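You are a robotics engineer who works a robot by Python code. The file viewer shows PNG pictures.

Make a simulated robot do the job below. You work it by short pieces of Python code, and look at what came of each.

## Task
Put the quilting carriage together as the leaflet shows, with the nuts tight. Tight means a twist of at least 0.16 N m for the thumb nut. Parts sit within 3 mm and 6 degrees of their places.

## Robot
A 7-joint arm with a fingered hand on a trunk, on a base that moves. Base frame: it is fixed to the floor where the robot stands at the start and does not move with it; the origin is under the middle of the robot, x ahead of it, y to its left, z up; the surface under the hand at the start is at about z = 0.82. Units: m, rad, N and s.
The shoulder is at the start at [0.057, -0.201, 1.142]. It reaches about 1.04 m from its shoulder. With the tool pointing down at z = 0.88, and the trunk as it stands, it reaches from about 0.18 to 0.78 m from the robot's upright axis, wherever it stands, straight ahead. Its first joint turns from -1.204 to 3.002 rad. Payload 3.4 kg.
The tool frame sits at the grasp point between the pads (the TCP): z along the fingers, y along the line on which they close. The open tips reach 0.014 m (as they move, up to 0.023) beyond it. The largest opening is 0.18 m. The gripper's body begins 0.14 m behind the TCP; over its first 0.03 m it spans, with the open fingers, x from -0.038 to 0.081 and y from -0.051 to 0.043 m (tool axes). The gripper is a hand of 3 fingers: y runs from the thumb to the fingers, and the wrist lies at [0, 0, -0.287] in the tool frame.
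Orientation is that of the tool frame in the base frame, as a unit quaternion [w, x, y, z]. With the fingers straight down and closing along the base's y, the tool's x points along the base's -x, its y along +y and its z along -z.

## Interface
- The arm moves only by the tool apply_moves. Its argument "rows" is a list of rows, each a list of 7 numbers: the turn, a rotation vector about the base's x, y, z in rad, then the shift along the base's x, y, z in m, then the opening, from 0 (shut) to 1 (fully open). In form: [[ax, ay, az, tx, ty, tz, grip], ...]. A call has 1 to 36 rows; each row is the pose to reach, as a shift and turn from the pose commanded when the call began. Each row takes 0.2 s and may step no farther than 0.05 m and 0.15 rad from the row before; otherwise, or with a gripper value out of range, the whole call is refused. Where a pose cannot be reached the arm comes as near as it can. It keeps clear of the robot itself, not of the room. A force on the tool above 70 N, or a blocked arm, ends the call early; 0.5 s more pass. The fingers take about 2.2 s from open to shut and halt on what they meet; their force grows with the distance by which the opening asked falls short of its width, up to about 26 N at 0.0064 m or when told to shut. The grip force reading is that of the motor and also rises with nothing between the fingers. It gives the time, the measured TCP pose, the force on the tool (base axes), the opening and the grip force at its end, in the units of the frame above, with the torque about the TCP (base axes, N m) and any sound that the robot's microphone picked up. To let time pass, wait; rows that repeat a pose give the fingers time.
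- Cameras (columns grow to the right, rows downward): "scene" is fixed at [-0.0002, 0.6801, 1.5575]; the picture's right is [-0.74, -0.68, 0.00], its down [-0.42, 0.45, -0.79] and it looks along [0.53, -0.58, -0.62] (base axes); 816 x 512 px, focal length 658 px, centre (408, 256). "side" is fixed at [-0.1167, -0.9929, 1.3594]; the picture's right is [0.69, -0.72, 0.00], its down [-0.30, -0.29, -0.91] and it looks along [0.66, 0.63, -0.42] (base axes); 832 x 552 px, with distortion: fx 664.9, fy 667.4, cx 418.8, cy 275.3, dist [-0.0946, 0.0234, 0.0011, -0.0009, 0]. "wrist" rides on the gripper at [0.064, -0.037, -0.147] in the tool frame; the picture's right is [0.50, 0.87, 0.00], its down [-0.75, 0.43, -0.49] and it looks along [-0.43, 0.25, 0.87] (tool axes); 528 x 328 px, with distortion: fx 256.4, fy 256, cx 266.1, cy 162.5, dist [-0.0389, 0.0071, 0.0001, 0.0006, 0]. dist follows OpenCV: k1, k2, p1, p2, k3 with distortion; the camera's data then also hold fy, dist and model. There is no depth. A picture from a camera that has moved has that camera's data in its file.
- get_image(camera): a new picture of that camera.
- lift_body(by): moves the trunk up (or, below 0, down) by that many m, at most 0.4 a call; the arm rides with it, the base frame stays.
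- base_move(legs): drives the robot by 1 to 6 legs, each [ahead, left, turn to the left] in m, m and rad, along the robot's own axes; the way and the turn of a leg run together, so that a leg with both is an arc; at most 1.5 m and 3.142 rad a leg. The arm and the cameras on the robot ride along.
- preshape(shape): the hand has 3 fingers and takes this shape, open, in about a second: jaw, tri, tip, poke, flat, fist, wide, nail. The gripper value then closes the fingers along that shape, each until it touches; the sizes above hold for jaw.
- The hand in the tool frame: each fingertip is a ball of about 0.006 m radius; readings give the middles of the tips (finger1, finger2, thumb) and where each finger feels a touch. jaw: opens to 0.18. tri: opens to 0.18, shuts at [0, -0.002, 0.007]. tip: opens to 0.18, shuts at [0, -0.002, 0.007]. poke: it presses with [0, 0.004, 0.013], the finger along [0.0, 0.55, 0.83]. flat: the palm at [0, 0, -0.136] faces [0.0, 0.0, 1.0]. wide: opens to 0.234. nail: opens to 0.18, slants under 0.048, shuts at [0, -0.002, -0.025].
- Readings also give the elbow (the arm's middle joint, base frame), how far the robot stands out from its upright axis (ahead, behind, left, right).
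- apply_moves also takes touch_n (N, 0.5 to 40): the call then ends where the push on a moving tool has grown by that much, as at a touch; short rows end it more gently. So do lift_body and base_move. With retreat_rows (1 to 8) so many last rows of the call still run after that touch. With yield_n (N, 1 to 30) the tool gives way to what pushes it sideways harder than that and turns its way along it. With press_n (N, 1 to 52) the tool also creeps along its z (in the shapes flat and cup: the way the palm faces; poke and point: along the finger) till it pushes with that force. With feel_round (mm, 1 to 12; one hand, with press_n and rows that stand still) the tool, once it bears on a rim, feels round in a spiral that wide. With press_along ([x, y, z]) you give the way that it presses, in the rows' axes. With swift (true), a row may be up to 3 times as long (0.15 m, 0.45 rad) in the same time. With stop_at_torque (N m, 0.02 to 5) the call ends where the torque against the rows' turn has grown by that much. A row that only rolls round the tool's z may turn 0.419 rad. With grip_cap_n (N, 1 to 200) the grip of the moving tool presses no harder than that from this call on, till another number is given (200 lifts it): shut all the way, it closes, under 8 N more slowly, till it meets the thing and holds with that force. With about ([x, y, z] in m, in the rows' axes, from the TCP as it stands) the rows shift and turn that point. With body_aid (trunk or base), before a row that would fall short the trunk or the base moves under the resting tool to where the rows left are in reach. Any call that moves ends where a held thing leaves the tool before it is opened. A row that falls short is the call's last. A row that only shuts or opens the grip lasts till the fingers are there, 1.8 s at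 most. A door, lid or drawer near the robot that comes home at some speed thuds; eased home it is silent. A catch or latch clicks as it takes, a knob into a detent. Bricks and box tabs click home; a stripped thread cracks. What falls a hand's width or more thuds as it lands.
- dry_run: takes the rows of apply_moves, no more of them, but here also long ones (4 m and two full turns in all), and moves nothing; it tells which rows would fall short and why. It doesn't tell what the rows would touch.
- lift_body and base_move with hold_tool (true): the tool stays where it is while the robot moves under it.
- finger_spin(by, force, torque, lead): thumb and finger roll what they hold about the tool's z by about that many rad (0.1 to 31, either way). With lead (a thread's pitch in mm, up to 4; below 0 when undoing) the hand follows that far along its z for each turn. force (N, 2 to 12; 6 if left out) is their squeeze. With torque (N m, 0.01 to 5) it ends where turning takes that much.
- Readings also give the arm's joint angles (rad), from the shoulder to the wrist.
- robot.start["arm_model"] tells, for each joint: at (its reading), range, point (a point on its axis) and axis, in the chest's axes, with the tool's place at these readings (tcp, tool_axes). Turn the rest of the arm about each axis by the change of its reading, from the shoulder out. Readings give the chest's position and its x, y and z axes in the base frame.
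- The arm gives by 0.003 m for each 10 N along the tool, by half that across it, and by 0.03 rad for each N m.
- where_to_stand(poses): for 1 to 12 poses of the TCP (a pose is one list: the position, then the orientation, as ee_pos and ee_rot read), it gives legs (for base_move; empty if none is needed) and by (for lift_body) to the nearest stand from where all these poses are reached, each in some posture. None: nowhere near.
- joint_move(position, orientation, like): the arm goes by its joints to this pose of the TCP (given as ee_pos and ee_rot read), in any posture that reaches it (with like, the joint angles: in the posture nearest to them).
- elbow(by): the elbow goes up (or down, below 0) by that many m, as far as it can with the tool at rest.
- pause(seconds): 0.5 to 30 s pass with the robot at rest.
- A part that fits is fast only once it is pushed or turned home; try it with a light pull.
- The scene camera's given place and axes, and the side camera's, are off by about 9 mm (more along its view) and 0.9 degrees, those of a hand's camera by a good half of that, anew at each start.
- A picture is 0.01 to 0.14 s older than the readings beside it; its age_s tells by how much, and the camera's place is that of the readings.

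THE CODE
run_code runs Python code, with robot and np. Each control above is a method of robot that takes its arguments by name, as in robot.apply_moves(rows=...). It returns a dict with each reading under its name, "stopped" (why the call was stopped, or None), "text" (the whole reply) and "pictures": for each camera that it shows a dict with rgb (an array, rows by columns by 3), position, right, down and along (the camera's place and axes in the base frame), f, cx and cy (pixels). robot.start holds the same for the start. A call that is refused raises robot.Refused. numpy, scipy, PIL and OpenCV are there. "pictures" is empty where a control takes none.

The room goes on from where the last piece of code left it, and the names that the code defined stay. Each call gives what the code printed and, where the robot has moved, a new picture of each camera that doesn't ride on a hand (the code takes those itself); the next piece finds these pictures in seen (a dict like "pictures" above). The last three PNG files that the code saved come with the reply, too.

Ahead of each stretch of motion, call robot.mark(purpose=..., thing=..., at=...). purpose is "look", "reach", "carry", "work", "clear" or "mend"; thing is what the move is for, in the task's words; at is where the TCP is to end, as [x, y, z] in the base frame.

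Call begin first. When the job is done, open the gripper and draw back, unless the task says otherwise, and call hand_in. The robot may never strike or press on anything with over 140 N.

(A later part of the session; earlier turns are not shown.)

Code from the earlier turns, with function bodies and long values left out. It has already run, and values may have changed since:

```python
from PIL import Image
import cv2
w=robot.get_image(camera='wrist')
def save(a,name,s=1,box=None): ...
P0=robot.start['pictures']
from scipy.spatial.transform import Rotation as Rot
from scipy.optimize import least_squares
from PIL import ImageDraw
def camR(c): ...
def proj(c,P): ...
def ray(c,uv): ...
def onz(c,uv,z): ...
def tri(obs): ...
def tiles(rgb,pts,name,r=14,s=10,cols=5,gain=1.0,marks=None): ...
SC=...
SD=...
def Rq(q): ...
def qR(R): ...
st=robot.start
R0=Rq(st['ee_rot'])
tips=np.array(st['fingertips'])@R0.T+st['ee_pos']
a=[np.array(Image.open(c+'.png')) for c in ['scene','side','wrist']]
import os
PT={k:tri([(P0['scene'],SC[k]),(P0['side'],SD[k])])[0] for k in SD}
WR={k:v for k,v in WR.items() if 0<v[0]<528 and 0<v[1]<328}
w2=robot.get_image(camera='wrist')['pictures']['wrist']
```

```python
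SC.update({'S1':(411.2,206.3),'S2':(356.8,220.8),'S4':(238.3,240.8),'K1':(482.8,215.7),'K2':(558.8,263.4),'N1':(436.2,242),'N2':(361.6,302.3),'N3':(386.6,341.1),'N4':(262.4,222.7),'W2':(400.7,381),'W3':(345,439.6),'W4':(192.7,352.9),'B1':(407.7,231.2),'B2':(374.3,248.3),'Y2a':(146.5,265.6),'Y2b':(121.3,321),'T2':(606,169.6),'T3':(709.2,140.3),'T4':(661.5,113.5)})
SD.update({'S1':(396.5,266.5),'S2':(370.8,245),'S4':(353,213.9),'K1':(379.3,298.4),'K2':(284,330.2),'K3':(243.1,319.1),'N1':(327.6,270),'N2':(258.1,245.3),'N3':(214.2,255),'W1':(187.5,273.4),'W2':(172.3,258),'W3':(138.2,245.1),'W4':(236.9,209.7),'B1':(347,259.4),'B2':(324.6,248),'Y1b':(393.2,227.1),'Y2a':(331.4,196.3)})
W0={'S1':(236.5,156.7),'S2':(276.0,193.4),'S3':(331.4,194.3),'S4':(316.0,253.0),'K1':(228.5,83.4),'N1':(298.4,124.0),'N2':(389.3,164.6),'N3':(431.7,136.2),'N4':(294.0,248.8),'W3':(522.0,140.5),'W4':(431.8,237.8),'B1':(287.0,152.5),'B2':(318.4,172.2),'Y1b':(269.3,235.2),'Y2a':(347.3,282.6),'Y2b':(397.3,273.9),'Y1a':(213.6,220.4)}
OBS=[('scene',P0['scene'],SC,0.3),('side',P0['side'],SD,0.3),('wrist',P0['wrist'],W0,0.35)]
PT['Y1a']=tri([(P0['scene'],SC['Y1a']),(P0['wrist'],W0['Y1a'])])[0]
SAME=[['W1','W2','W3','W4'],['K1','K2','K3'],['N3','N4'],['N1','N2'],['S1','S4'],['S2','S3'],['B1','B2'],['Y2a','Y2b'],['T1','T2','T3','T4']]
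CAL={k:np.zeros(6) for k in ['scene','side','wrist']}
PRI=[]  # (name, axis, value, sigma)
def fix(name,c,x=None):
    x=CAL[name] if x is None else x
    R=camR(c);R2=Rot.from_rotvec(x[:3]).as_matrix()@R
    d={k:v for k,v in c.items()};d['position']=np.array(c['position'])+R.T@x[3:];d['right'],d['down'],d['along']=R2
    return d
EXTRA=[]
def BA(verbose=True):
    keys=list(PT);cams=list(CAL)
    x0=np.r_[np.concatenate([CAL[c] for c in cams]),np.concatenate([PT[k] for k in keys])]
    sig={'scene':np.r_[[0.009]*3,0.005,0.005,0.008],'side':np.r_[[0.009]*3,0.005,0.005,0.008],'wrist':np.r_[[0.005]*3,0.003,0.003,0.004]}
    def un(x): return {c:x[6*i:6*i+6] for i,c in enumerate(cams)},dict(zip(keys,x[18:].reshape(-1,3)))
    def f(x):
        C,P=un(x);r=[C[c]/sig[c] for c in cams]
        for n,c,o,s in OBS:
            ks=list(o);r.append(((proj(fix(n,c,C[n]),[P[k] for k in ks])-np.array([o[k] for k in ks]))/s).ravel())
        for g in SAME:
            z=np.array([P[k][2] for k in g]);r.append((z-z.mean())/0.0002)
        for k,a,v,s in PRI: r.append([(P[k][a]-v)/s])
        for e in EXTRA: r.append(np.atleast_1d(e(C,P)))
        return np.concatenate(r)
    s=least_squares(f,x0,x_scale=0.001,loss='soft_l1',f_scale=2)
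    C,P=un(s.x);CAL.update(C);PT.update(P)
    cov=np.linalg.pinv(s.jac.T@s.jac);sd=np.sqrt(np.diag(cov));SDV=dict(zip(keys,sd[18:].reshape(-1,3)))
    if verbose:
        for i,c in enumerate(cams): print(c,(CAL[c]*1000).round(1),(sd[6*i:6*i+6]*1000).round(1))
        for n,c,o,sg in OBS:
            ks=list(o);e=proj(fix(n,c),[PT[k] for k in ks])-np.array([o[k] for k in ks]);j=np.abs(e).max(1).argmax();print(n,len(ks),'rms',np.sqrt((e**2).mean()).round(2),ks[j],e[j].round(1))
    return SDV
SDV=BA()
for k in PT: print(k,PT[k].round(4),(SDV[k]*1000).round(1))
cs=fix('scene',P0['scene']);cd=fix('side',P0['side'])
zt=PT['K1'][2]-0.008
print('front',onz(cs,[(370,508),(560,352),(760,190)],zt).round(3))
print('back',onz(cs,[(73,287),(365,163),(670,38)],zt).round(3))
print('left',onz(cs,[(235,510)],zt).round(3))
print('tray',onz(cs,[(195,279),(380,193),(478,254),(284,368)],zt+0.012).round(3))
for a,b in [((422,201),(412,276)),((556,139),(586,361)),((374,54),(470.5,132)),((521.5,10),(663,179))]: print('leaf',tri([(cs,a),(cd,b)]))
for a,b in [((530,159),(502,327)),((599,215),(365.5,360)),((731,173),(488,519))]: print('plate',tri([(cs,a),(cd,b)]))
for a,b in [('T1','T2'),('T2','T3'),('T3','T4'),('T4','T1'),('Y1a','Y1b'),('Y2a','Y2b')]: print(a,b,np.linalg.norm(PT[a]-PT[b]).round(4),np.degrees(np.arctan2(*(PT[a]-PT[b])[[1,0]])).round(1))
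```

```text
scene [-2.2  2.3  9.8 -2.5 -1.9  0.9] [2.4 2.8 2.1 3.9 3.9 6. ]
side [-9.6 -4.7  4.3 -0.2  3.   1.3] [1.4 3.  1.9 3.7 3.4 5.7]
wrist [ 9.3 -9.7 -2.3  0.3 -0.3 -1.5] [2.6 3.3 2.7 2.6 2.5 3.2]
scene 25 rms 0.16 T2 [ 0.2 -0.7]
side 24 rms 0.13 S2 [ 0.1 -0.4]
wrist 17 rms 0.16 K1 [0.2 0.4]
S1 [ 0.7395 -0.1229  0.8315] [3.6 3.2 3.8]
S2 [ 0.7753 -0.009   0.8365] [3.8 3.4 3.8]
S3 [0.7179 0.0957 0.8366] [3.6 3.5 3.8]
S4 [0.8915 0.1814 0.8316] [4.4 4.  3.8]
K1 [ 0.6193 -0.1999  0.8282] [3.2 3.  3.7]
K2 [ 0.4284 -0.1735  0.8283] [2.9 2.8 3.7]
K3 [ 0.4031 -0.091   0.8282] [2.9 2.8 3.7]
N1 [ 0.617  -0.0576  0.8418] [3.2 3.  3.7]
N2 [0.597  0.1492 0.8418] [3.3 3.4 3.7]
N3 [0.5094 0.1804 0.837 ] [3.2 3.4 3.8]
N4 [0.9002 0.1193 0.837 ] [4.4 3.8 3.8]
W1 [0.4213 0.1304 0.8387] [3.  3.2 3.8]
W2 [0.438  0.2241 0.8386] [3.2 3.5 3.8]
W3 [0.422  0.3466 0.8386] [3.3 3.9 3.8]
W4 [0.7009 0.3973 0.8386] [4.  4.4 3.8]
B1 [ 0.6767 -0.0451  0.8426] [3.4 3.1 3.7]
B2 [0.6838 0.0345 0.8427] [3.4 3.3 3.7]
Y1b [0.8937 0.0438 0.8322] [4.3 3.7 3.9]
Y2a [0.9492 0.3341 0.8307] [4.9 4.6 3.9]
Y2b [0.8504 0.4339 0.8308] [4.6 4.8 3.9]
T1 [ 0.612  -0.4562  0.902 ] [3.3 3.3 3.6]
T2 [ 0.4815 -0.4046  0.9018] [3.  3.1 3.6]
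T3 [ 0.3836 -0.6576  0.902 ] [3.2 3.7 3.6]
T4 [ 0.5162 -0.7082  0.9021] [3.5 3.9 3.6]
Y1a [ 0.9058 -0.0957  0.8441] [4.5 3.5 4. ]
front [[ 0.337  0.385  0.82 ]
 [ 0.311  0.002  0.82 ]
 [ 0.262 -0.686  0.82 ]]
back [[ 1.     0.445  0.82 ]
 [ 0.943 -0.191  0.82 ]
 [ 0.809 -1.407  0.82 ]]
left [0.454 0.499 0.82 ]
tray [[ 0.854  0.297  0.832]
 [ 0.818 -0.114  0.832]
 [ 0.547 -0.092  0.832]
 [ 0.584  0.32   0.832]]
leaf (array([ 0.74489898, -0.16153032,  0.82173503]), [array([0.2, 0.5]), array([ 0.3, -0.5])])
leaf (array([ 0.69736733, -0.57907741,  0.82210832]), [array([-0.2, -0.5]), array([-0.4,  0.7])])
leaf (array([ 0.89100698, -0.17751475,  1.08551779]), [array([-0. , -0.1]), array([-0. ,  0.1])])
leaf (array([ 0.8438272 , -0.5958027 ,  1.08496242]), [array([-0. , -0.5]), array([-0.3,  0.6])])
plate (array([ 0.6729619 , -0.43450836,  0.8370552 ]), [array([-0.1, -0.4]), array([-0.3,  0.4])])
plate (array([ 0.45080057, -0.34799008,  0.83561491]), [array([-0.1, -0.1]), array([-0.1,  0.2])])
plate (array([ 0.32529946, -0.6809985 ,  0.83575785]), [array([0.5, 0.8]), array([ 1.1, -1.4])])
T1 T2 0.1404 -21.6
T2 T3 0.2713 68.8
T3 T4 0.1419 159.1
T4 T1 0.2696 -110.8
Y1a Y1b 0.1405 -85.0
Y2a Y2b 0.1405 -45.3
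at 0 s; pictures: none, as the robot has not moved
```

```python
RD=np.diag([-1.,1,-1])
def Ry(deg): return Rot.from_euler('z',deg,degrees=True).as_matrix()@RD
def pose(p,deg=0): return list(map(float,p))+list(map(float,qR(Ry(deg))))
PT_K4=np.array([0.893,-0.04,0.828]);Y1=(PT['Y1a']+PT['Y1b'])/2;Y2=(PT['Y2a']+PT['Y2b'])/2
T=[pose(PT[k]+[0,0,d]) for k in ['T1','T3','T4'] for d in (0.03,-0.05)]
for name,ps in [('T',T)]+[(k,T+[pose(PT[k])]) for k in ['S1','S2','S3','S4','W3','W4','N4']]+[('Y2',T+[pose(Y2)]),('K4',T+[pose(PT_K4)]),('S4only',[pose(PT['S4'])]),('Y2only',[pose(Y2)])]:
    r=robot.where_to_stand(poses=ps);print(name,r['text'])
for a,b in [((478.5,253.5),(308.5,290.5)),((380,192.5),(420,252)),((195,279),(312,206)),((284,368),(211,231.5))]: print('tray',tri([(cs,a),(cd,b)]))
```

```text
T legs: [[0.0, -0.15, 0.0]]
by: 0.0
S1 legs: [[0.0, -0.075, 0.0], [0.0, 0.0, 0.262]]
by: -0.1
S2 legs: [[0.0, -0.075, 0.0], [0.0, 0.0, 0.262]]
by: -0.1
S3 legs: [[0.0, -0.075, 0.0], [0.0, 0.0, 0.262]]
by: -0.1
S4 legs: [[0.075, -0.075, 0.0], [0.0, 0.0, 1.571]]
by: 0.1
W3 legs: [[0.0, -0.075, 0.0], [0.0, 0.0, 0.524]]
by: 0.0
W4 legs: [[0.0, -0.075, 0.0], [0.0, 0.0, 1.047]]
by: -0.1
N4 legs: [[0.0, -0.075, 0.0], [0.0, 0.0, 1.047]]
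by: -0.1
Y2 legs: None
by: None
K4 legs: [[0.0, -0.15, 0.0], [0.0, 0.0, 1.047]]
by: 0.0
S4only legs: [[0.375, 0.75, 0.0]]
by: 0.0
Y2only legs: [[0.3, 0.75, 0.0]]
by: 0.0
tray (array([ 0.54455598, -0.09075377,  0.83430055]), [array([0.2, 0.3]), array([ 0.2, -0.3])])
tray (array([ 0.8174865 , -0.11269631,  0.8354602 ]), [array([-0.2, -0.6]), array([-0.3,  0.5])])
tray (array([0.85491173, 0.29662657, 0.83335404]), [array([-0.3, -0.7]), array([-0.3,  0.5])])
tray (array([0.58311447, 0.32006078, 0.83289878]), [array([-0. , -0.1]), array([-0.,  0.])])
at 0 s; pictures: scene, side
```

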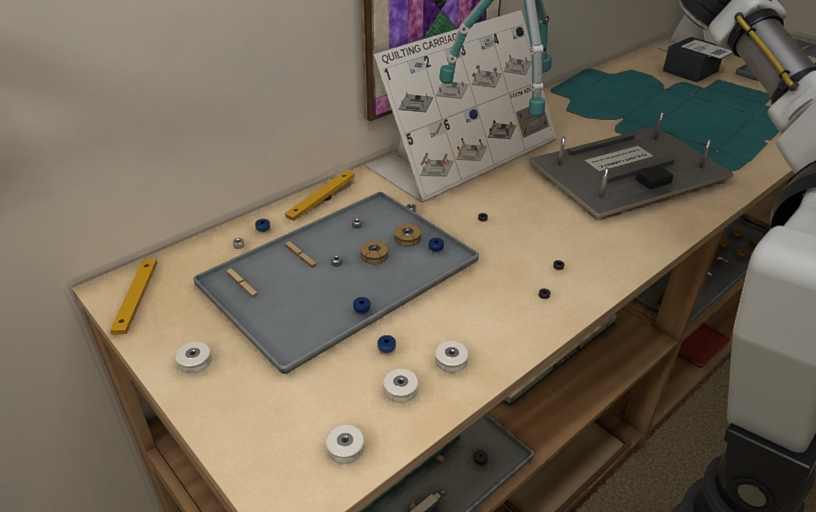

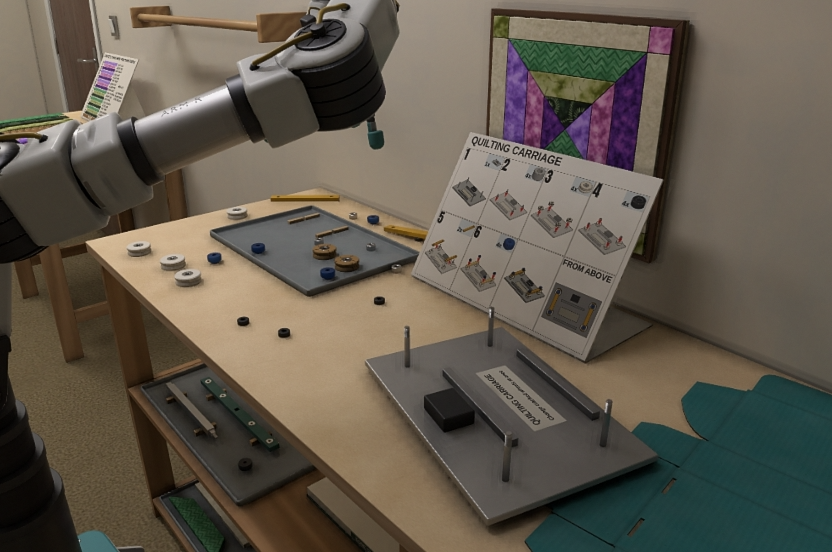

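```python
AM=robot.start['arm_model']
AP=np.array(AM['point']);AX=np.array(AM['axis']);AX/=np.linalg.norm(AX,axis=1)[:,None];AT=np.array(AM['at']);RG=np.array(AM['range'])
TA=np.array(AM['tool_axes']).T
def fk(q,full=False):
    R=np.eye(3);t=np.zeros(3);pts=[];axs=[]
    for i in range(7):
        pts.append(R@AP[i]+t);axs.append(R@AX[i])
        Ri=cv2.Rodrigues(AX[i]*(q[i]-AT[i]))[0];ti=AP[i]-Ri@AP[i]
        t=R@ti+t;R=R@Ri
    p=R@np.array(AM['tcp'])+t
    return (p,R@TA,np.array(pts),np.array(axs)) if full else (p,R@TA)
CH0=(np.array(st['chest position']),np.array(st['chest axes']).T)
def chest(x,y,h,dz=0):
    Rz=Rot.from_euler('z',h,degrees=True).as_matrix()
    return Rz@CH0[0]+[x,y,dz],Rz@CH0[1]
def ik(p,R,ch,q0,n=60):
    pc=ch[1].T@(np.array(p)-ch[0]);Rc=ch[1].T@R;q=np.array(q0,float);mid=RG.mean(1);hw=(RG[:,1]-RG[:,0])/2
    for it in range(n):
        pp,RR,pts,axs=fk(q,True)
        e=np.r_[pc-pp,0.3*cv2.Rodrigues(Rc@RR.T)[0].ravel()]
        J=np.vstack([np.cross(axs,pp-pts).T,0.3*axs.T])
        Ji=J.T@np.linalg.inv(J@J.T+1e-4*np.eye(6))
        u=(q-mid)/hw
        dq=Ji@e+(np.eye(7)-Ji@J)@(-0.15*u**7)*(it<n-10)
        dq*=min(1,0.3/np.abs(dq).max());q=np.clip(q+dq,RG[:,0],RG[:,1])
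    pp,RR,pts,axs=fk(q,True)
    return q,np.linalg.norm(np.r_[pc-pp,0.3*cv2.Rodrigues(Rc@RR.T)[0].ravel()]),ch[1]@pts[3]+ch[0]
TG={k:PT[k] for k in ['S1','S2','S3','S4','W1','W3','W4','K2','K3','N4']};TG.update(K4=PT_K4,Y2=Y2)
for k in ['T1','T2','T3','T4']: TG[k]=PT[k]+[0,0,0.03]
np.set_printoptions(linewidth=200,suppress=True)
for s in [(0,0,0,0),(0.02,0,45,0),(0.02,-0.03,60,0)]:
    print(s);ch=chest(*s)
    for k,p in TG.items():
        q,e,el=ik(p,Ry(60),ch,AT);print(' ',k,q.round(2),round(e*1000,1),el.round(2))
def rows_to(p,R,g,p0,R0_): return [list(Rot.from_matrix(R@R0_.T).as_rotvec())+list(np.array(p)-p0)+[g]]
for k in ['T1','T4','S2','S3','W4','K3']:
    print(k,robot.dry_run(rows=rows_to(TG[k],Ry(45),0.3,np.array(st['ee_pos']),R0))['text'])
```

```text
(0, 0, 0, 0)
  S1 [ 1.69  0.34 -1.65  0.77 -1.52  1.51  0.95] 0.0 [ 0.43 -0.3   1.14]
  S2 [ 1.67 -0.16 -1.53  0.03 -1.61  1.55  0.7 ] 8.2 [ 0.43 -0.11  1.13]
  S3 [ 1.68 -0.12 -1.62  0.44 -1.53  1.54  1.08] 0.0 [ 0.44 -0.12  1.13]
  S4 [ 1.67 -0.4  -1.6   0.03 -1.37  1.46 -0.73] 539.9 [ 0.4  -0.02  1.13]
  W1 [ 1.8   0.14 -1.73  1.68 -1.48  1.42  2.05] 0.0 [ 0.44 -0.22  1.18]
  W3 [ 1.72 -0.4  -1.65  0.96 -1.5   1.51  1.92] 24.2 [ 0.4  -0.02  1.15]
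  W4 [ 1.54 -0.4  -1.71  0.03 -1.39  1.55 -0.03] 385.0 [ 0.39 -0.02  1.08]
  K2 [ 1.71  0.99 -1.66  2.08 -1.6   1.5   1.62] 0.0 [ 0.3  -0.5   1.14]
  K3 [ 1.75  0.76 -1.7   2.11 -1.59  1.47  1.87] 0.0 [ 0.36 -0.44  1.15]
  N4 [ 1.7  -0.4  -1.57  0.03 -1.42  1.44 -0.66] 526.6 [ 0.4  -0.02  1.14]
  K4 [ 1.71 -0.4  -1.49  0.03 -1.57  1.44 -0.14] 441.4 [ 0.4  -0.02  1.15]
  Y2 [ 1.62 -0.4  -1.69  0.03 -1.19  1.46 -1.03] 648.3 [ 0.4  -0.02  1.11]
  T1 [ 1.93  1.08 -1.72  1.17 -1.49  1.66  0.62] 0.0 [ 0.26 -0.52  1.18]
  T2 [ 1.91  1.35 -1.62  1.73 -1.5   1.72  0.91] 0.0 [ 0.17 -0.57  1.16]
  T3 [ 1.56  1.7  -1.25  1.39 -1.59  1.76  0.22] 0.0 [ 0.04 -0.59  1.15]
code7:26: RuntimeWarning: divide by zero encountered in scalar divide
  dq*=min(1,0.3/np.abs(dq).max());q=np.clip(q+dq,RG[:,0],RG[:,1])
  T4 [ 1.93  1.28 -1.65  0.75 -1.63  1.71 -0.01] 0.0 [ 0.2  -0.56  1.17]
(0.02, 0, 45, 0)
  S1 [ 1.54  1.63 -1.48  1.51 -1.56  1.5   1.19] 0.0 [ 0.48 -0.37  1.14]
  S2 [ 1.66  1.35 -1.57  1.33 -1.57  1.54  1.29] 0.0 [ 0.54 -0.28  1.14]
  S3 [ 1.69  1.2  -1.61  1.45 -1.57  1.53  1.56] 0.0 [ 0.57 -0.23  1.14]
  S4 [ 1.66  0.47 -1.5   0.03 -1.62  1.54  0.8 ] 35.3 [0.56 0.05 1.13]
  W1 [ 1.73  1.1  -1.65  2.24 -1.59  1.52  2.45] 0.0 [ 0.58 -0.19  1.14]
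  W3 [ 1.78  0.54 -1.73  1.66 -1.5   1.45  2.42] 0.0 [0.57 0.02 1.17]
  W4 [ 1.69  0.39 -1.64  0.63 -1.52  1.53  1.54] 0.0 [0.54 0.08 1.14]
  K2 [ 1.39  2.3  -1.53  2.48 -1.59  1.3   1.5 ] 0.0 [ 0.26 -0.48  1.21]
  K3 [ 1.38  1.98 -1.43  2.51 -1.63  1.39  1.93] 34.7 [ 0.38 -0.44  1.18]
  N4 [ 1.67  0.72 -1.57  0.32 -1.56  1.55  0.91] 0.0 [ 0.58 -0.05  1.13]
  K4 [ 1.65  1.13 -1.59  0.72 -1.54  1.52  0.89] 0.0 [ 0.57 -0.2   1.13]
  Y2 [ 1.72 -0.13 -1.43  0.03 -1.66  1.45  0.57] 446.5 [0.41 0.22 1.15]
  T1 [ 1.35  2.33 -1.39  1.48 -1.33  1.52  0.47] 0.0 [ 0.26 -0.47  1.23]
  T2 [ 1.63  2.57 -1.37  1.93 -1.46  1.71  0.64] 22.1 [ 0.15 -0.48  1.17]
  T3 [ 1.81  2.57 -1.25  1.33 -1.77  1.9  -0.14] 105.6 [ 0.15 -0.48  1.12]
  T4 [ 1.5   2.34 -1.48  0.76 -1.44  1.64 -0.26] 0.0 [ 0.24 -0.48  1.19]
(0.02, -0.03, 60, 0)
  S1 [ 1.46  1.97 -1.51  1.58 -1.48  1.42  1.18] 0.0 [ 0.48 -0.36  1.17]
  S2 [ 1.53  1.69 -1.47  1.43 -1.54  1.51  1.31] 0.0 [ 0.55 -0.28  1.15]
  S3 [ 1.59  1.53 -1.5   1.55 -1.57  1.53  1.59] 0.0 [ 0.58 -0.23  1.14]
  S4 [ 1.66  1.   -1.58  0.49 -1.54  1.53  1.06] 0.0 [ 0.6  -0.03  1.13]
  W1 [ 1.63  1.4  -1.55  2.33 -1.61  1.55  2.5 ] 0.0 [ 0.59 -0.18  1.13]
  W3 [ 1.76  0.83 -1.7   1.75 -1.54  1.48  2.49] 0.0 [0.59 0.03 1.16]
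  W4 [ 1.7   0.75 -1.64  0.84 -1.52  1.53  1.65] 0.0 [0.58 0.06 1.14]
  K2 [ 1.18  2.57 -1.63  2.51 -1.54  1.03  1.41] 36.7 [ 0.29 -0.43  1.29]
  K3 [ 1.37  2.36 -1.53  2.51 -1.63  1.27  1.86] 66.9 [ 0.36 -0.43  1.22]
  N4 [ 1.67  1.14 -1.59  0.61 -1.54  1.54  1.04] 0.0 [ 0.61 -0.08  1.13]
  K4 [ 1.61  1.49 -1.55  0.86 -1.53  1.51  0.94] 0.0 [ 0.58 -0.22  1.14]
  Y2 [ 1.71  0.2  -1.42  0.03 -1.69  1.46  0.65] 372.1 [0.45 0.23 1.15]
  T1 [ 1.57  2.57 -1.43  1.48 -1.47  1.66  0.45] 29.8 [ 0.28 -0.46  1.18]
  T2 [ 1.99  2.57 -1.19  1.99 -1.65  2.01  0.62] 181.4 [ 0.28 -0.45  1.06]
  T3 [ 2.03  2.57 -0.9   1.49 -1.99  2.01 -0.17] 335.9 [ 0.27 -0.45  1.06]
  T4 [ 1.64  2.57 -1.35  0.69 -1.69  1.73 -0.34] 23.8 [ 0.27 -0.46  1.17]
T1 every row is in reach
fingertips at the last pose, as now bent (base frame): [[0.518, -0.479, 0.926], [0.635, -0.362, 0.926], [0.678, -0.523, 0.926]]
T4 every row is in reach
fingertips at the last pose, as now bent (base frame): [[0.422, -0.731, 0.926], [0.539, -0.614, 0.926], [0.582, -0.775, 0.926]]
S2 every row is in reach
fingertips at the last pose, as now bent (base frame): [[0.681, -0.032, 0.83], [0.798, 0.085, 0.831], [0.841, -0.075, 0.83]]
S3 every row is in reach
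fingertips at the last pose, as now bent (base frame): [[0.623, 0.072, 0.83], [0.741, 0.19, 0.831], [0.784, 0.029, 0.83]]
W4 would fall short: row 1 (row 1: joint 2 at its end (1 is at the shoulder); short by 0.199 m and 0.227 rad; no clear posture reaches the last pose from here; it does with the base 0.141 m ahead and 0.141 to the left; with body_aid the robot looks for a place from which the rows are in reach)
fingertips at the last pose, as now bent (base frame): [[0.606, 0.374, 0.832], [0.724, 0.491, 0.833], [0.767, 0.331, 0.832]]
K3 every row is in reach
fingertips at the last pose, as now bent (base frame): [[0.309, -0.114, 0.822], [0.426, 0.003, 0.822], [0.469, -0.157, 0.822]]
at 0 s; pictures: scene, side
```

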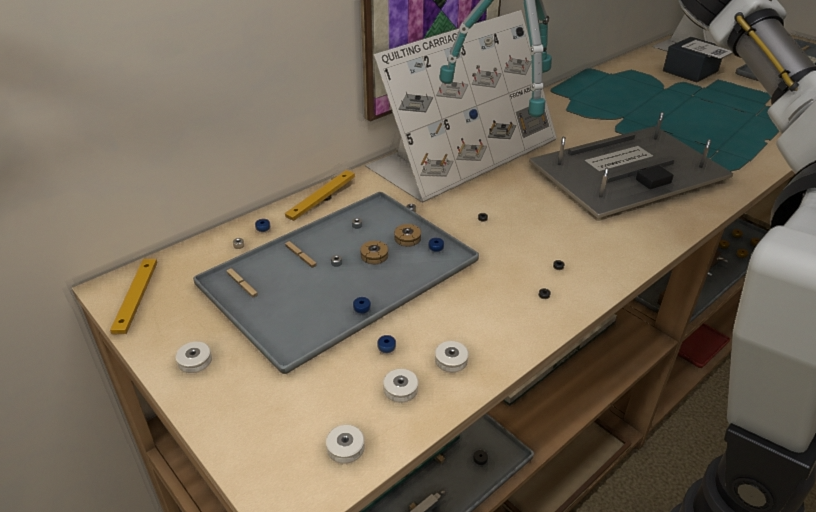

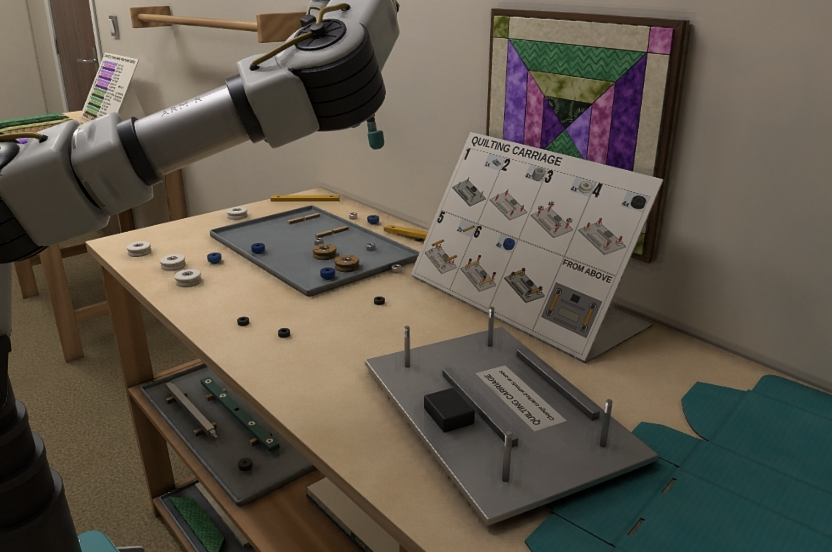

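```python
print('strips',onz(cs,[(313.5,264.5),(287.5,243.5),(254.5,294),(229.5,271)],0.829).round(3))
S={'r':st}
def upd(r,show=True):
    S['r']=r
    if show:
        print('t',r['t'],'p',np.round(r['ee_pos'],4),'yaw %.1f'%yawof(Rq(r['ee_rot'])),'tilt',(Rq(r['ee_rot'])[:2,2]*1000).round(1),'F',r['force'],'M',r['wrist_torque'],'open',r['opening'],'gf',r['grip_force'],'stopped',r['stopped'])
        known=('t:','ee_pos','ee_rot','force:','wrist_torque','opening','grip_force','shape','elbow','trunk travel','robot x','stands out','chest')
        for l in r['text'].split('\n'):
            if not l.startswith(known): print('   ',l)
    return r
def yawof(R): return np.degrees(np.arctan2(-R[0,1],R[1,1]))
def cur(): return np.array(S['r']['ee_pos'],float),Rq(S['r']['ee_rot'])
def make_rows(wps,R1=None,g=None,g0=None,vmax=0.042,rad=0.06,R0_=None,gspan=(0,0.8),rspan=(0,0.9),nmin=2,p0=None):
    """flowing path from the present pose through wps; turn and grip change on the way"""
    pc,Rc=cur();p0=pc if p0 is None else p0
    R0_=S['Rc'] if R0_ is None else R0_
    R1=R0_ if R1 is None else R1
    g0=S['g'] if g0 is None else g0;g=g0 if g is None else g
    W=[p0]+[np.array(w,float) for w in wps];pts=[W[0]]
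    for i in range(1,len(W)-1):
        a,b,c=W[i-1],W[i],W[i+1];la,lc=np.linalg.norm(a-b),np.linalg.norm(c-b)
        ra=min(rad,la*(0.8 if i==1 else 0.5));rc=min(rad,lc*(0.8 if i==len(W)-2 else 0.5))
        A=b+(a-b)/la*ra;C=b+(c-b)/lc*rc
        for t in np.linspace(0,1,15): pts.append((1-t)**2*A+2*t*(1-t)*b+t*t*C)
    pts.append(W[-1]);pts=np.array(pts);s=np.r_[0,np.cumsum(np.linalg.norm(np.diff(pts,axis=0),axis=1))];L=s[-1]
    rv=Rot.from_matrix(R1@R0_.T).as_rotvec();ang=np.linalg.norm(rv)
    for n in range(nmin,80):
        t=(np.arange(n)+0.5)/n;ra=min(0.5,3.0/n);v=np.minimum(1,np.minimum(t,1-t)/ra);u=np.r_[0,np.cumsum(v)/v.sum()]
        ur=np.clip((u-rspan[0])/(rspan[1]-rspan[0]),0,1)
        if np.diff(u).max()*L<=vmax and np.diff(ur).max()*ang<=0.14: break
    tt=np.arange(n+1)/n;ug=np.clip((tt-gspan[0])/(gspan[1]-gspan[0]),0,1)
    rows=[list(rv*ur[i])+[np.interp(u[i]*L,s,pts[:,j])-p0[j] for j in range(3)]+[g0+(g-g0)*ug[i]] for i in range(1,n+1)]
    return [[float(x) for x in r] for r in rows],R1,g
def go(wps,R1=None,g=None,show=True,kw={},**k):
    rows,R1,g=make_rows(wps,R1,g,**k)
    assert len(rows)<=36,len(rows)
    r=robot.apply_moves(rows=rows,**kw);S['Rc']=R1;S['g']=g
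    return upd(r,show)
def dry(wps,R1=None,g=None,**k):
    rows,R1,g=make_rows(wps,R1,g,**k);print(len(rows),robot.dry_run(rows=rows)['text'].split('\n')[0])
IM={}
def snap(name,n=4,cam='wrist'):
    ps=[robot.get_image(camera=cam)['pictures'][cam] for i in range(n)]
    c=dict(ps[-1]);c['rgb']=np.mean([p['rgb'].astype(float) for p in ps[1:] or ps],0).round().astype(np.uint8);c['ee']=cur();c['tips']=np.array(S['r']['fingertips']);c['cam']=cam
    IM[name]=c;return c
def show(c,name='w.png',s=2.4,gain=1.5,pts=None,box=None):
    a=np.clip(c['rgb'].astype(float)*gain,0,255).astype(np.uint8);im=Image.fromarray(a)
    box=box or (0,0,im.width,im.height);im=im.crop(box);im=im.resize((int(im.width*s),int(im.height*s)),Image.BICUBIC);d=ImageDraw.Draw(im)
    cf=fix(c.get('cam','wrist'),c)
    for k,p in (PT if pts is None else pts).items():
        if (np.array(p)-cf['position'])@cf['along']<0.3*np.linalg.norm(np.array(p)-cf['position']): continue
        u=(proj(cf,p)[0]-box[:2])*s;d.ellipse([u[0]-1.5,u[1]-1.5,u[0]+1.5,u[1]+1.5],fill=(255,0,0));d.text((u[0]+12,u[1]+8),k,fill=(255,0,0))
    im.save(name)
S['Rc']=Ry(0);S['g']=1.0
robot.mark(purpose='reach',thing='steel spacer',at=[float(x) for x in PT['S3']])
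upd(robot.preshape(shape='tip'))
h=PT['S3']+[0,0,0.06]
dry([h+[-0.01,-0.015,0.07],h],Ry(30),0.18)
```

```text
strips [[0.741 0.129 0.829]
 [0.823 0.122 0.829]
 [0.752 0.248 0.829]
 [0.833 0.242 0.829]]
t 0.9 p [ 0.5656 -0.1617  1.1322] yaw -0.0 tilt [-2.  0.] F [0.1, -0.1, 0.0] M [-0.06, 0.02, 0.01] open 0.18 gf 0.0 stopped None
    fingertips: [[0.0836, 0.0478, 0.0068], [-0.0835, 0.0482, 0.0074], [0.0003, -0.0961, 0.0067]]
    joint angles: [2.063, 0.642, -1.398, 1.353, -1.351, 2.012, 2.356]
13 every row is in reach
at 1 s; pictures: scene, side
```

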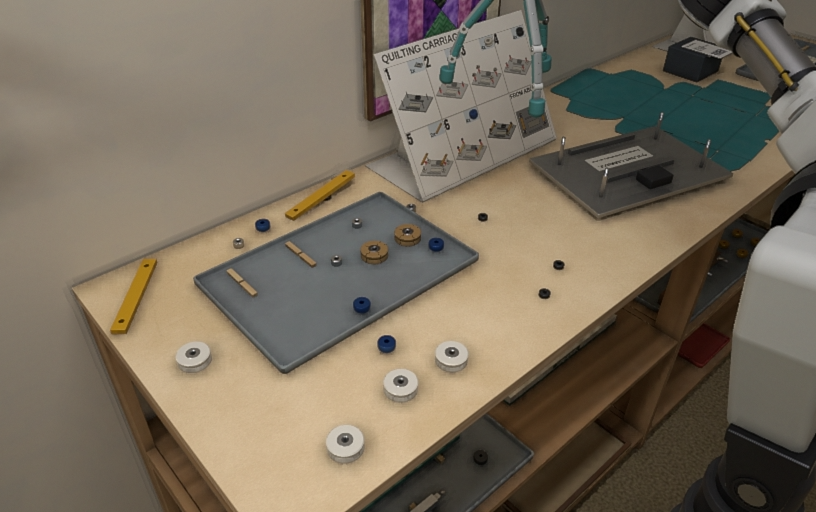

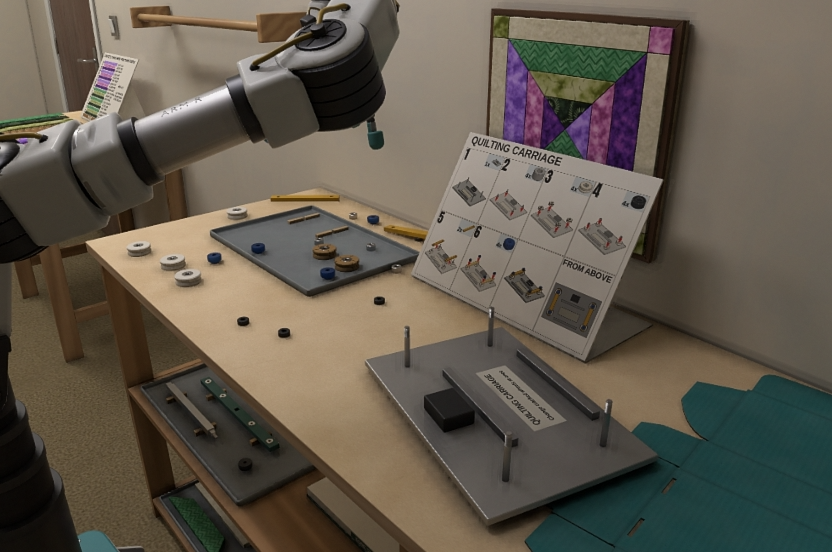

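```python
go([h+[-0.01,-0.015,0.07],h],Ry(-10),0.19)
c=snap('hS3');show(c)
```

```text
t 4.8 p [0.7161 0.0949 0.8974] yaw -10.1 tilt [ 2.  -0.2] F [-0.1, 0.2, 0.5] M [0.0, 0.0, 0.02] open 0.0356 gf 0.1 stopped None
    fingertips: [[0.0199, 0.0123, 0.0073], [-0.02, 0.0119, 0.0071], [0.0, -0.0232, 0.0071]]
    joint angles: [1.784, -0.11, -1.724, 0.48, -1.388, 1.578, 2.33]
    joints allow a turn about the tool's z of: [0.698, -5.236]
at 5 s; pictures: scene, side, w.png
```

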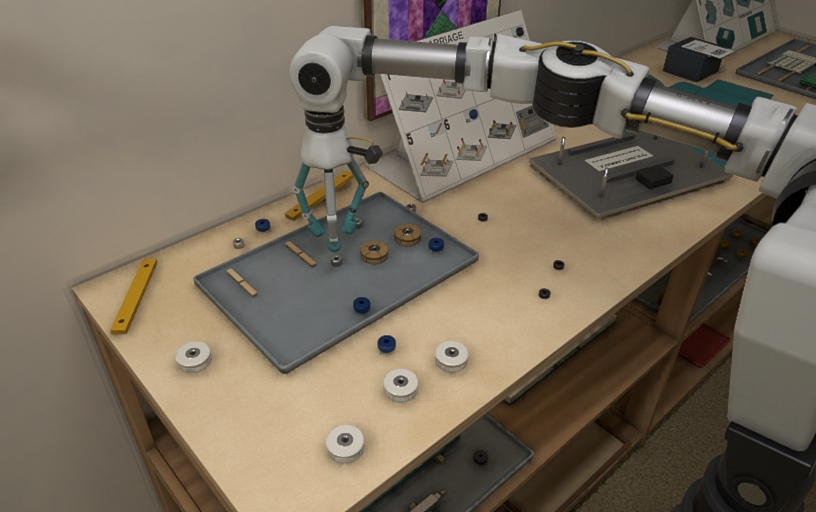

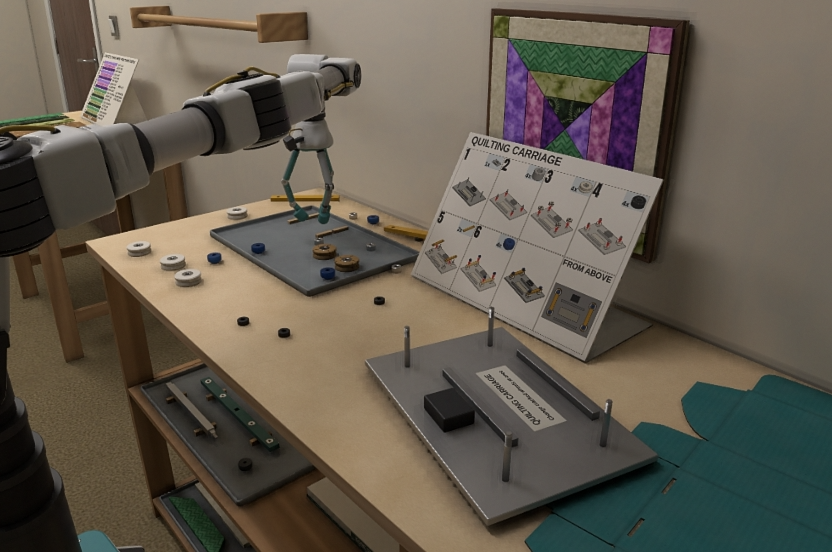

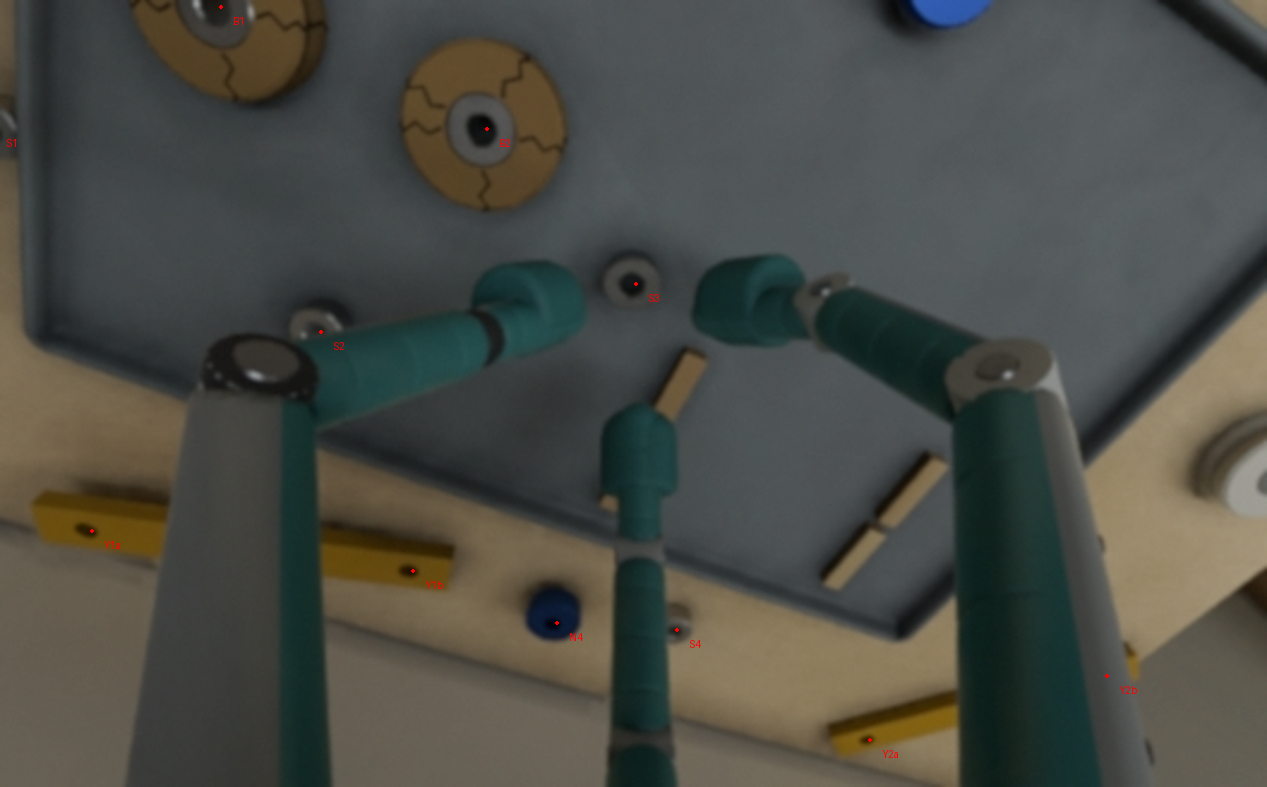

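```python
def tipsw(r=None):
    r=r or S['r'];return np.array(r['fingertips'])@Rq(r['ee_rot']).T+r['ee_pos']
a=snap('a',cam='scene');b=snap('b',cam='side')
tp={f't{i}':p for i,p in enumerate(tipsw())}
show(a,'c.png',s=6,gain=1.2,pts=tp,box=(270,110,410,280));show(b,'s.png',s=7,gain=1.4,pts=tp,box=(250,100,390,250))
def wt(c,keys,name='w.png',r=14,s=9,gain=1.6,cols=5,pts=None):
    cf=fix(c['cam'],c);pts=pts or PT;d={k:np.round(proj(cf,pts[k])[0],1) for k in keys};tiles(c['rgb'],d,name,r=r,s=s,gain=gain,cols=cols);S['wt']=(c,d,r,s,cols);return d
wt(c,['S3','B2','B1','Y1a','Y1b','N4','Y2a','S4','S2'])
```

```text
at 5 s; pictures: c.png, s.png, w.png
```

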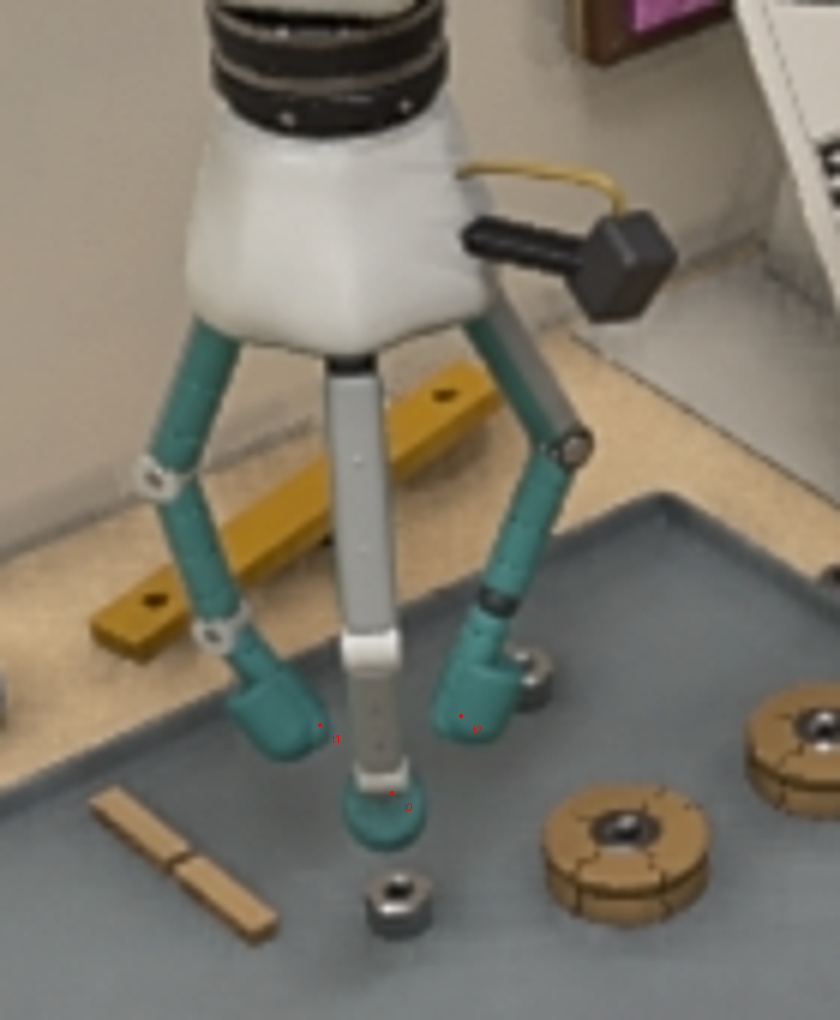

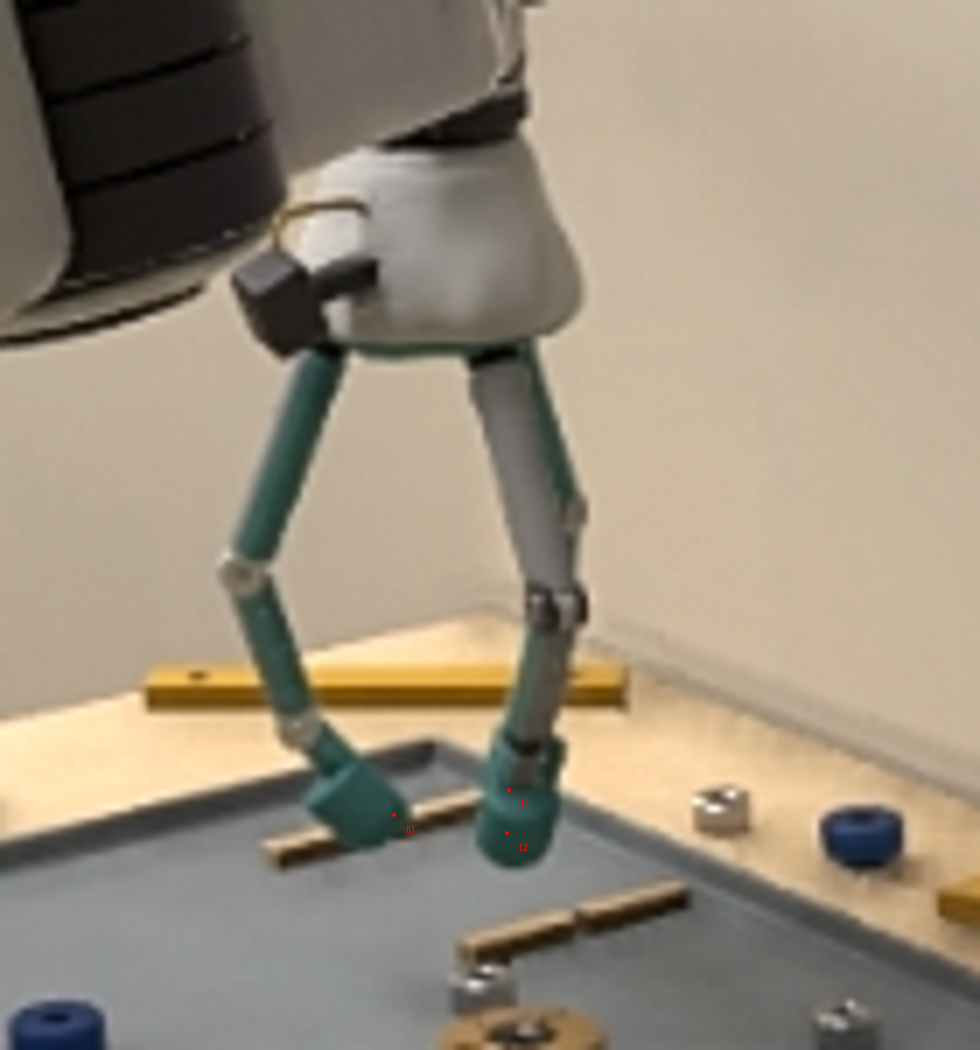

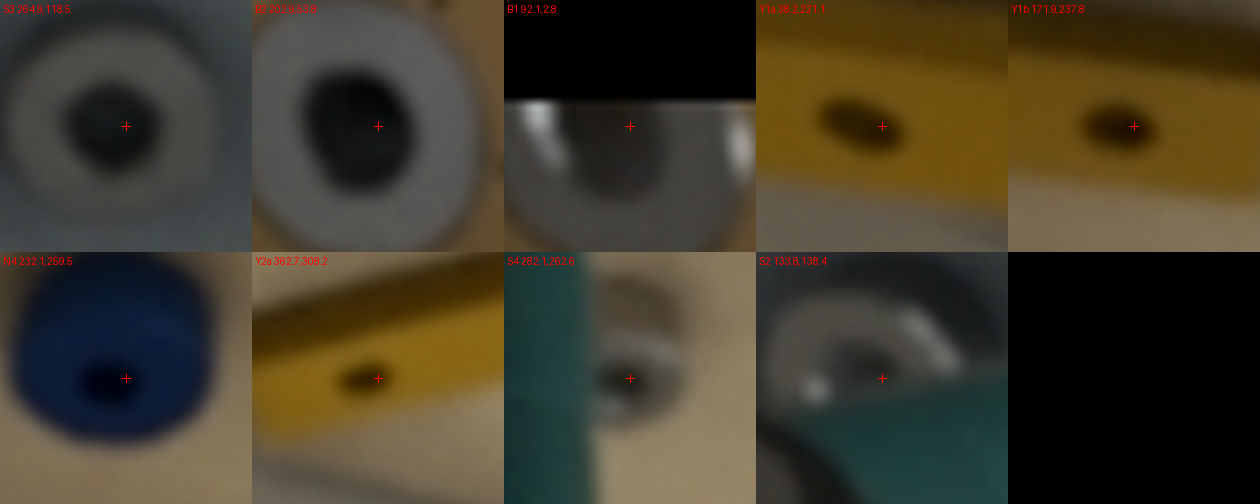

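```python
def addobs(marks,sig=0.35):
    c,d,r,s,cols=S['wt'];ks=list(d);o={}
    for k,(x,y) in marks.items():
        i=ks.index(k);W=2*r*s
        o[k]=(d[k][0]+(x-(i%cols)*W-W/2)/s,d[k][1]+(y-(i//cols)*W-W/2)/s)
    OBS.append((c['cam'],c,o,sig));return o
addobs({'S3':(112,127),'B2':(358,130),'Y1a':(862,126),'Y1b':(1119,129),'N4':(108,384),'Y2a':(364,380),'S4':(624,380),'S2':(862,372)})
SDV=BA()
for k in ['S3','S2','S1','K1','T1','T2','T3','T4']: print(k,PT[k].round(4),(SDV[k]*1000).round(1))
cf=fix('wrist',c);u=proj(cf,PT['S3'])[0]
print('dia',np.linalg.norm(onz(cf,u+[11.7,0],PT['S3'][2])-onz(cf,u-[11.7,0],PT['S3'][2])),'hole',np.linalg.norm(onz(cf,u+[5.3,0],PT['S3'][2])-onz(cf,u-[5.3,0],PT['S3'][2])))
print(S['r']['text'])
show(c,s=5,pts={f't{i}':p for i,p in enumerate(tipsw())},box=(170,80,370,240),gain=1.8)
```

```text
scene [-3.3 -0.   8.1 -2.6 -2.6  5.1] [2.  2.2 1.5 3.5 3.1 4.1]
side [-9.1 -7.1  3.2 -2.7  2.3  1.4] [1.2 1.9 1.8 3.2 3.  4.1]
wrist [ 8.6 -8.2 -4.2 -0.4 -1.5 -2.7] [1.5 1.3 2.1 2.3 2.3 3.1]
scene 25 rms 0.18 T2 [ 0.2 -0.7]
side 24 rms 0.13 T2 [-0.1 -0.4]
wrist 17 rms 0.17 K1 [0.2 0.4]
wrist 8 rms 0.15 S4 [-0.3  0. ]
S3 [0.7167 0.0926 0.8381] [2.4 2.2 3. ]
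S2 [ 0.7732 -0.0123  0.838 ] [2.4 2.2 3. ]
S1 [ 0.7377 -0.1255  0.8331] [2.4 2.3 3. ]
K1 [ 0.6177 -0.202   0.8298] [2.5 2.3 2.9]
T1 [ 0.6098 -0.4576  0.9035] [2.6 2.5 3. ]
T2 [ 0.4798 -0.4057  0.9032] [2.7 2.5 3. ]
T3 [ 0.3816 -0.6577  0.9035] [3.  2.7 3. ]
T4 [ 0.5136 -0.7086  0.9035] [3.  2.7 3. ]
dia 0.01996742085080262 hole 0.009044544367188226
t: 4.8
ee_pos: [0.7161, 0.0949, 0.8974]
ee_rot: [0.001, 0.088, 0.996, 0.0]
force: [-0.1, 0.2, 0.5]
wrist_torque: [0.0, 0.0, 0.02]
opening: 0.0356
grip_force: 0.1
shape: tip
fingertips: [[0.0199, 0.0123, 0.0073], [-0.02, 0.0119, 0.0071], [0.0, -0.0232, 0.0071]]
joint angles: [1.784, -0.11, -1.724, 0.48, -1.388, 1.578, 2.33]
elbow: [0.433, -0.1277, 1.18]
joints allow a turn about the tool's z of: [0.698, -5.236]
trunk travel left (down, up): [-0.25, 0.292]
robot x, y, heading: [-0.0036, 0.0032, 0.005]
stands out: [0.797, 0.255, 0.238, 0.268]
chest position: [0.0408, -0.0009, 1.1485]
chest axes: [[0.9926, 0.0002, -0.1216], [0.0, 1.0, 0.0015], [0.1216, -0.0015, 0.9926]]
at 5 s; pictures: w.png
```

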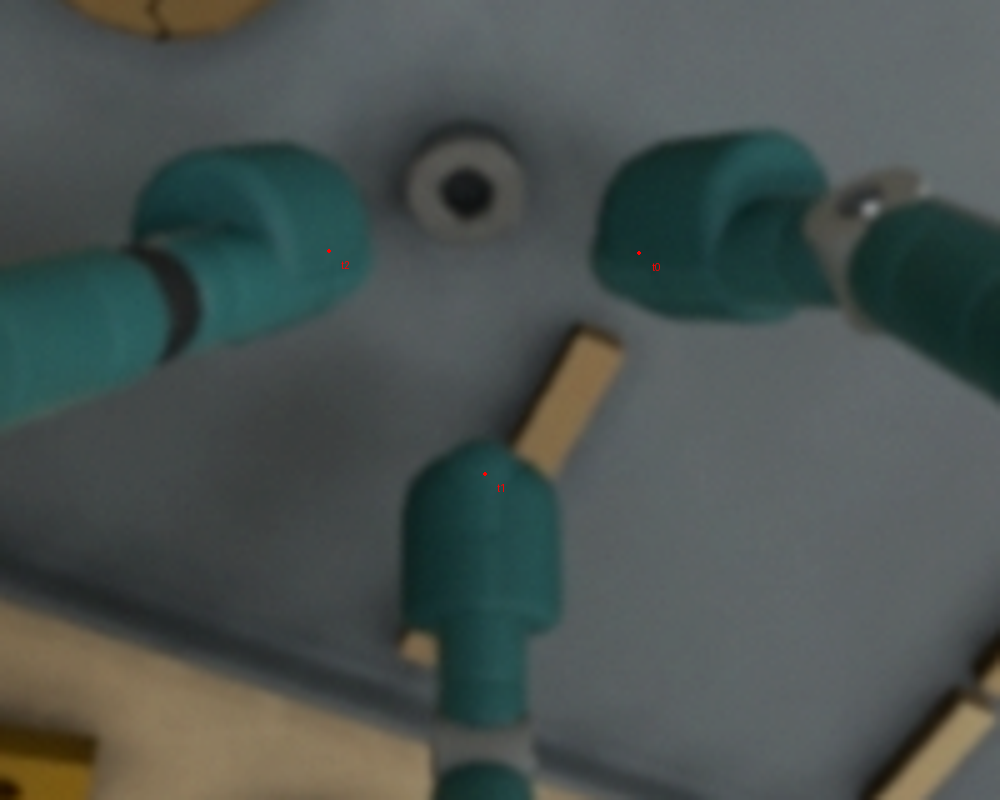

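```python
def down(z,step=0.004,touch=2.0,xy=None,show=True,**kw):
    p,_=cur();n=max(1,int(np.ceil(abs(p[2]-z)/step)));d=np.zeros(3);d[2]=z-p[2]
    if xy is not None: d[:2]=np.array(xy)[:2]-p[:2]
    rows=[[0,0,0,float(d[0]*min(1,2*i/n)),float(d[1]*min(1,2*i/n)),float(d[2]*i/n),S['g']] for i in range(1,n+1)]
    return upd(robot.apply_moves(rows=rows,touch_n=touch,**kw),show)
p=PT['S3']
go([[p[0],p[1],0.851]],vmax=0.02,nmin=4)
down(0.834,step=0.002,touch=1.5)
c=snap('dS3');show(c,s=5,pts={**{f't{i}':p for i,p in enumerate(tipsw())},'S3':PT['S3']},box=(170,80,370,240),gain=1.8)
```

```text
t 6.0 p [0.7168 0.0938 0.8489] yaw -10.0 tilt [0. 0.] F [-0.2, 0.5, -0.8] M [-0.01, -0.03, -0.01] open 0.0356 gf 0.2 stopped None
    fingertips: [[0.0199, 0.0123, 0.0073], [-0.02, 0.0119, 0.0071], [0.0, -0.0232, 0.0071]]
    joint angles: [1.721, -0.108, -1.74, 0.48, -1.407, 1.518, 2.328]
    joints allow a turn about the tool's z of: [0.698, -5.236]
t 8.2 p [0.7176 0.0947 0.8399] yaw -10.0 tilt [2.2 1.8] F [0.6, -0.3, 0.7] M [0.01, 0.03, 0.03] open 0.0356 gf 0.1 stopped stopped in row 8: the force on the tool changed by as much as was asked; the commanded pose now lies on the row's line, as far along as the tool got
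    fingertips: [[0.0199, 0.0123, 0.0073], [-0.02, 0.0119, 0.0071], [0.0, -0.0232, 0.0071]]
    touch: [[0.0198, 0.0122, 0.0136], [-0.0201, 0.0119, 0.0137], -]
    joint angles: [1.705, -0.11, -1.744, 0.48, -1.412, 1.503, 2.328]
    joints allow a turn about the tool's z of: [0.698, -5.236]
    stopped in row 8: the force on the tool changed by as much as was asked; the commanded pose now lies on the row's line, as far along as the tool got
at 8 s; pictures: scene, side, w.png
```

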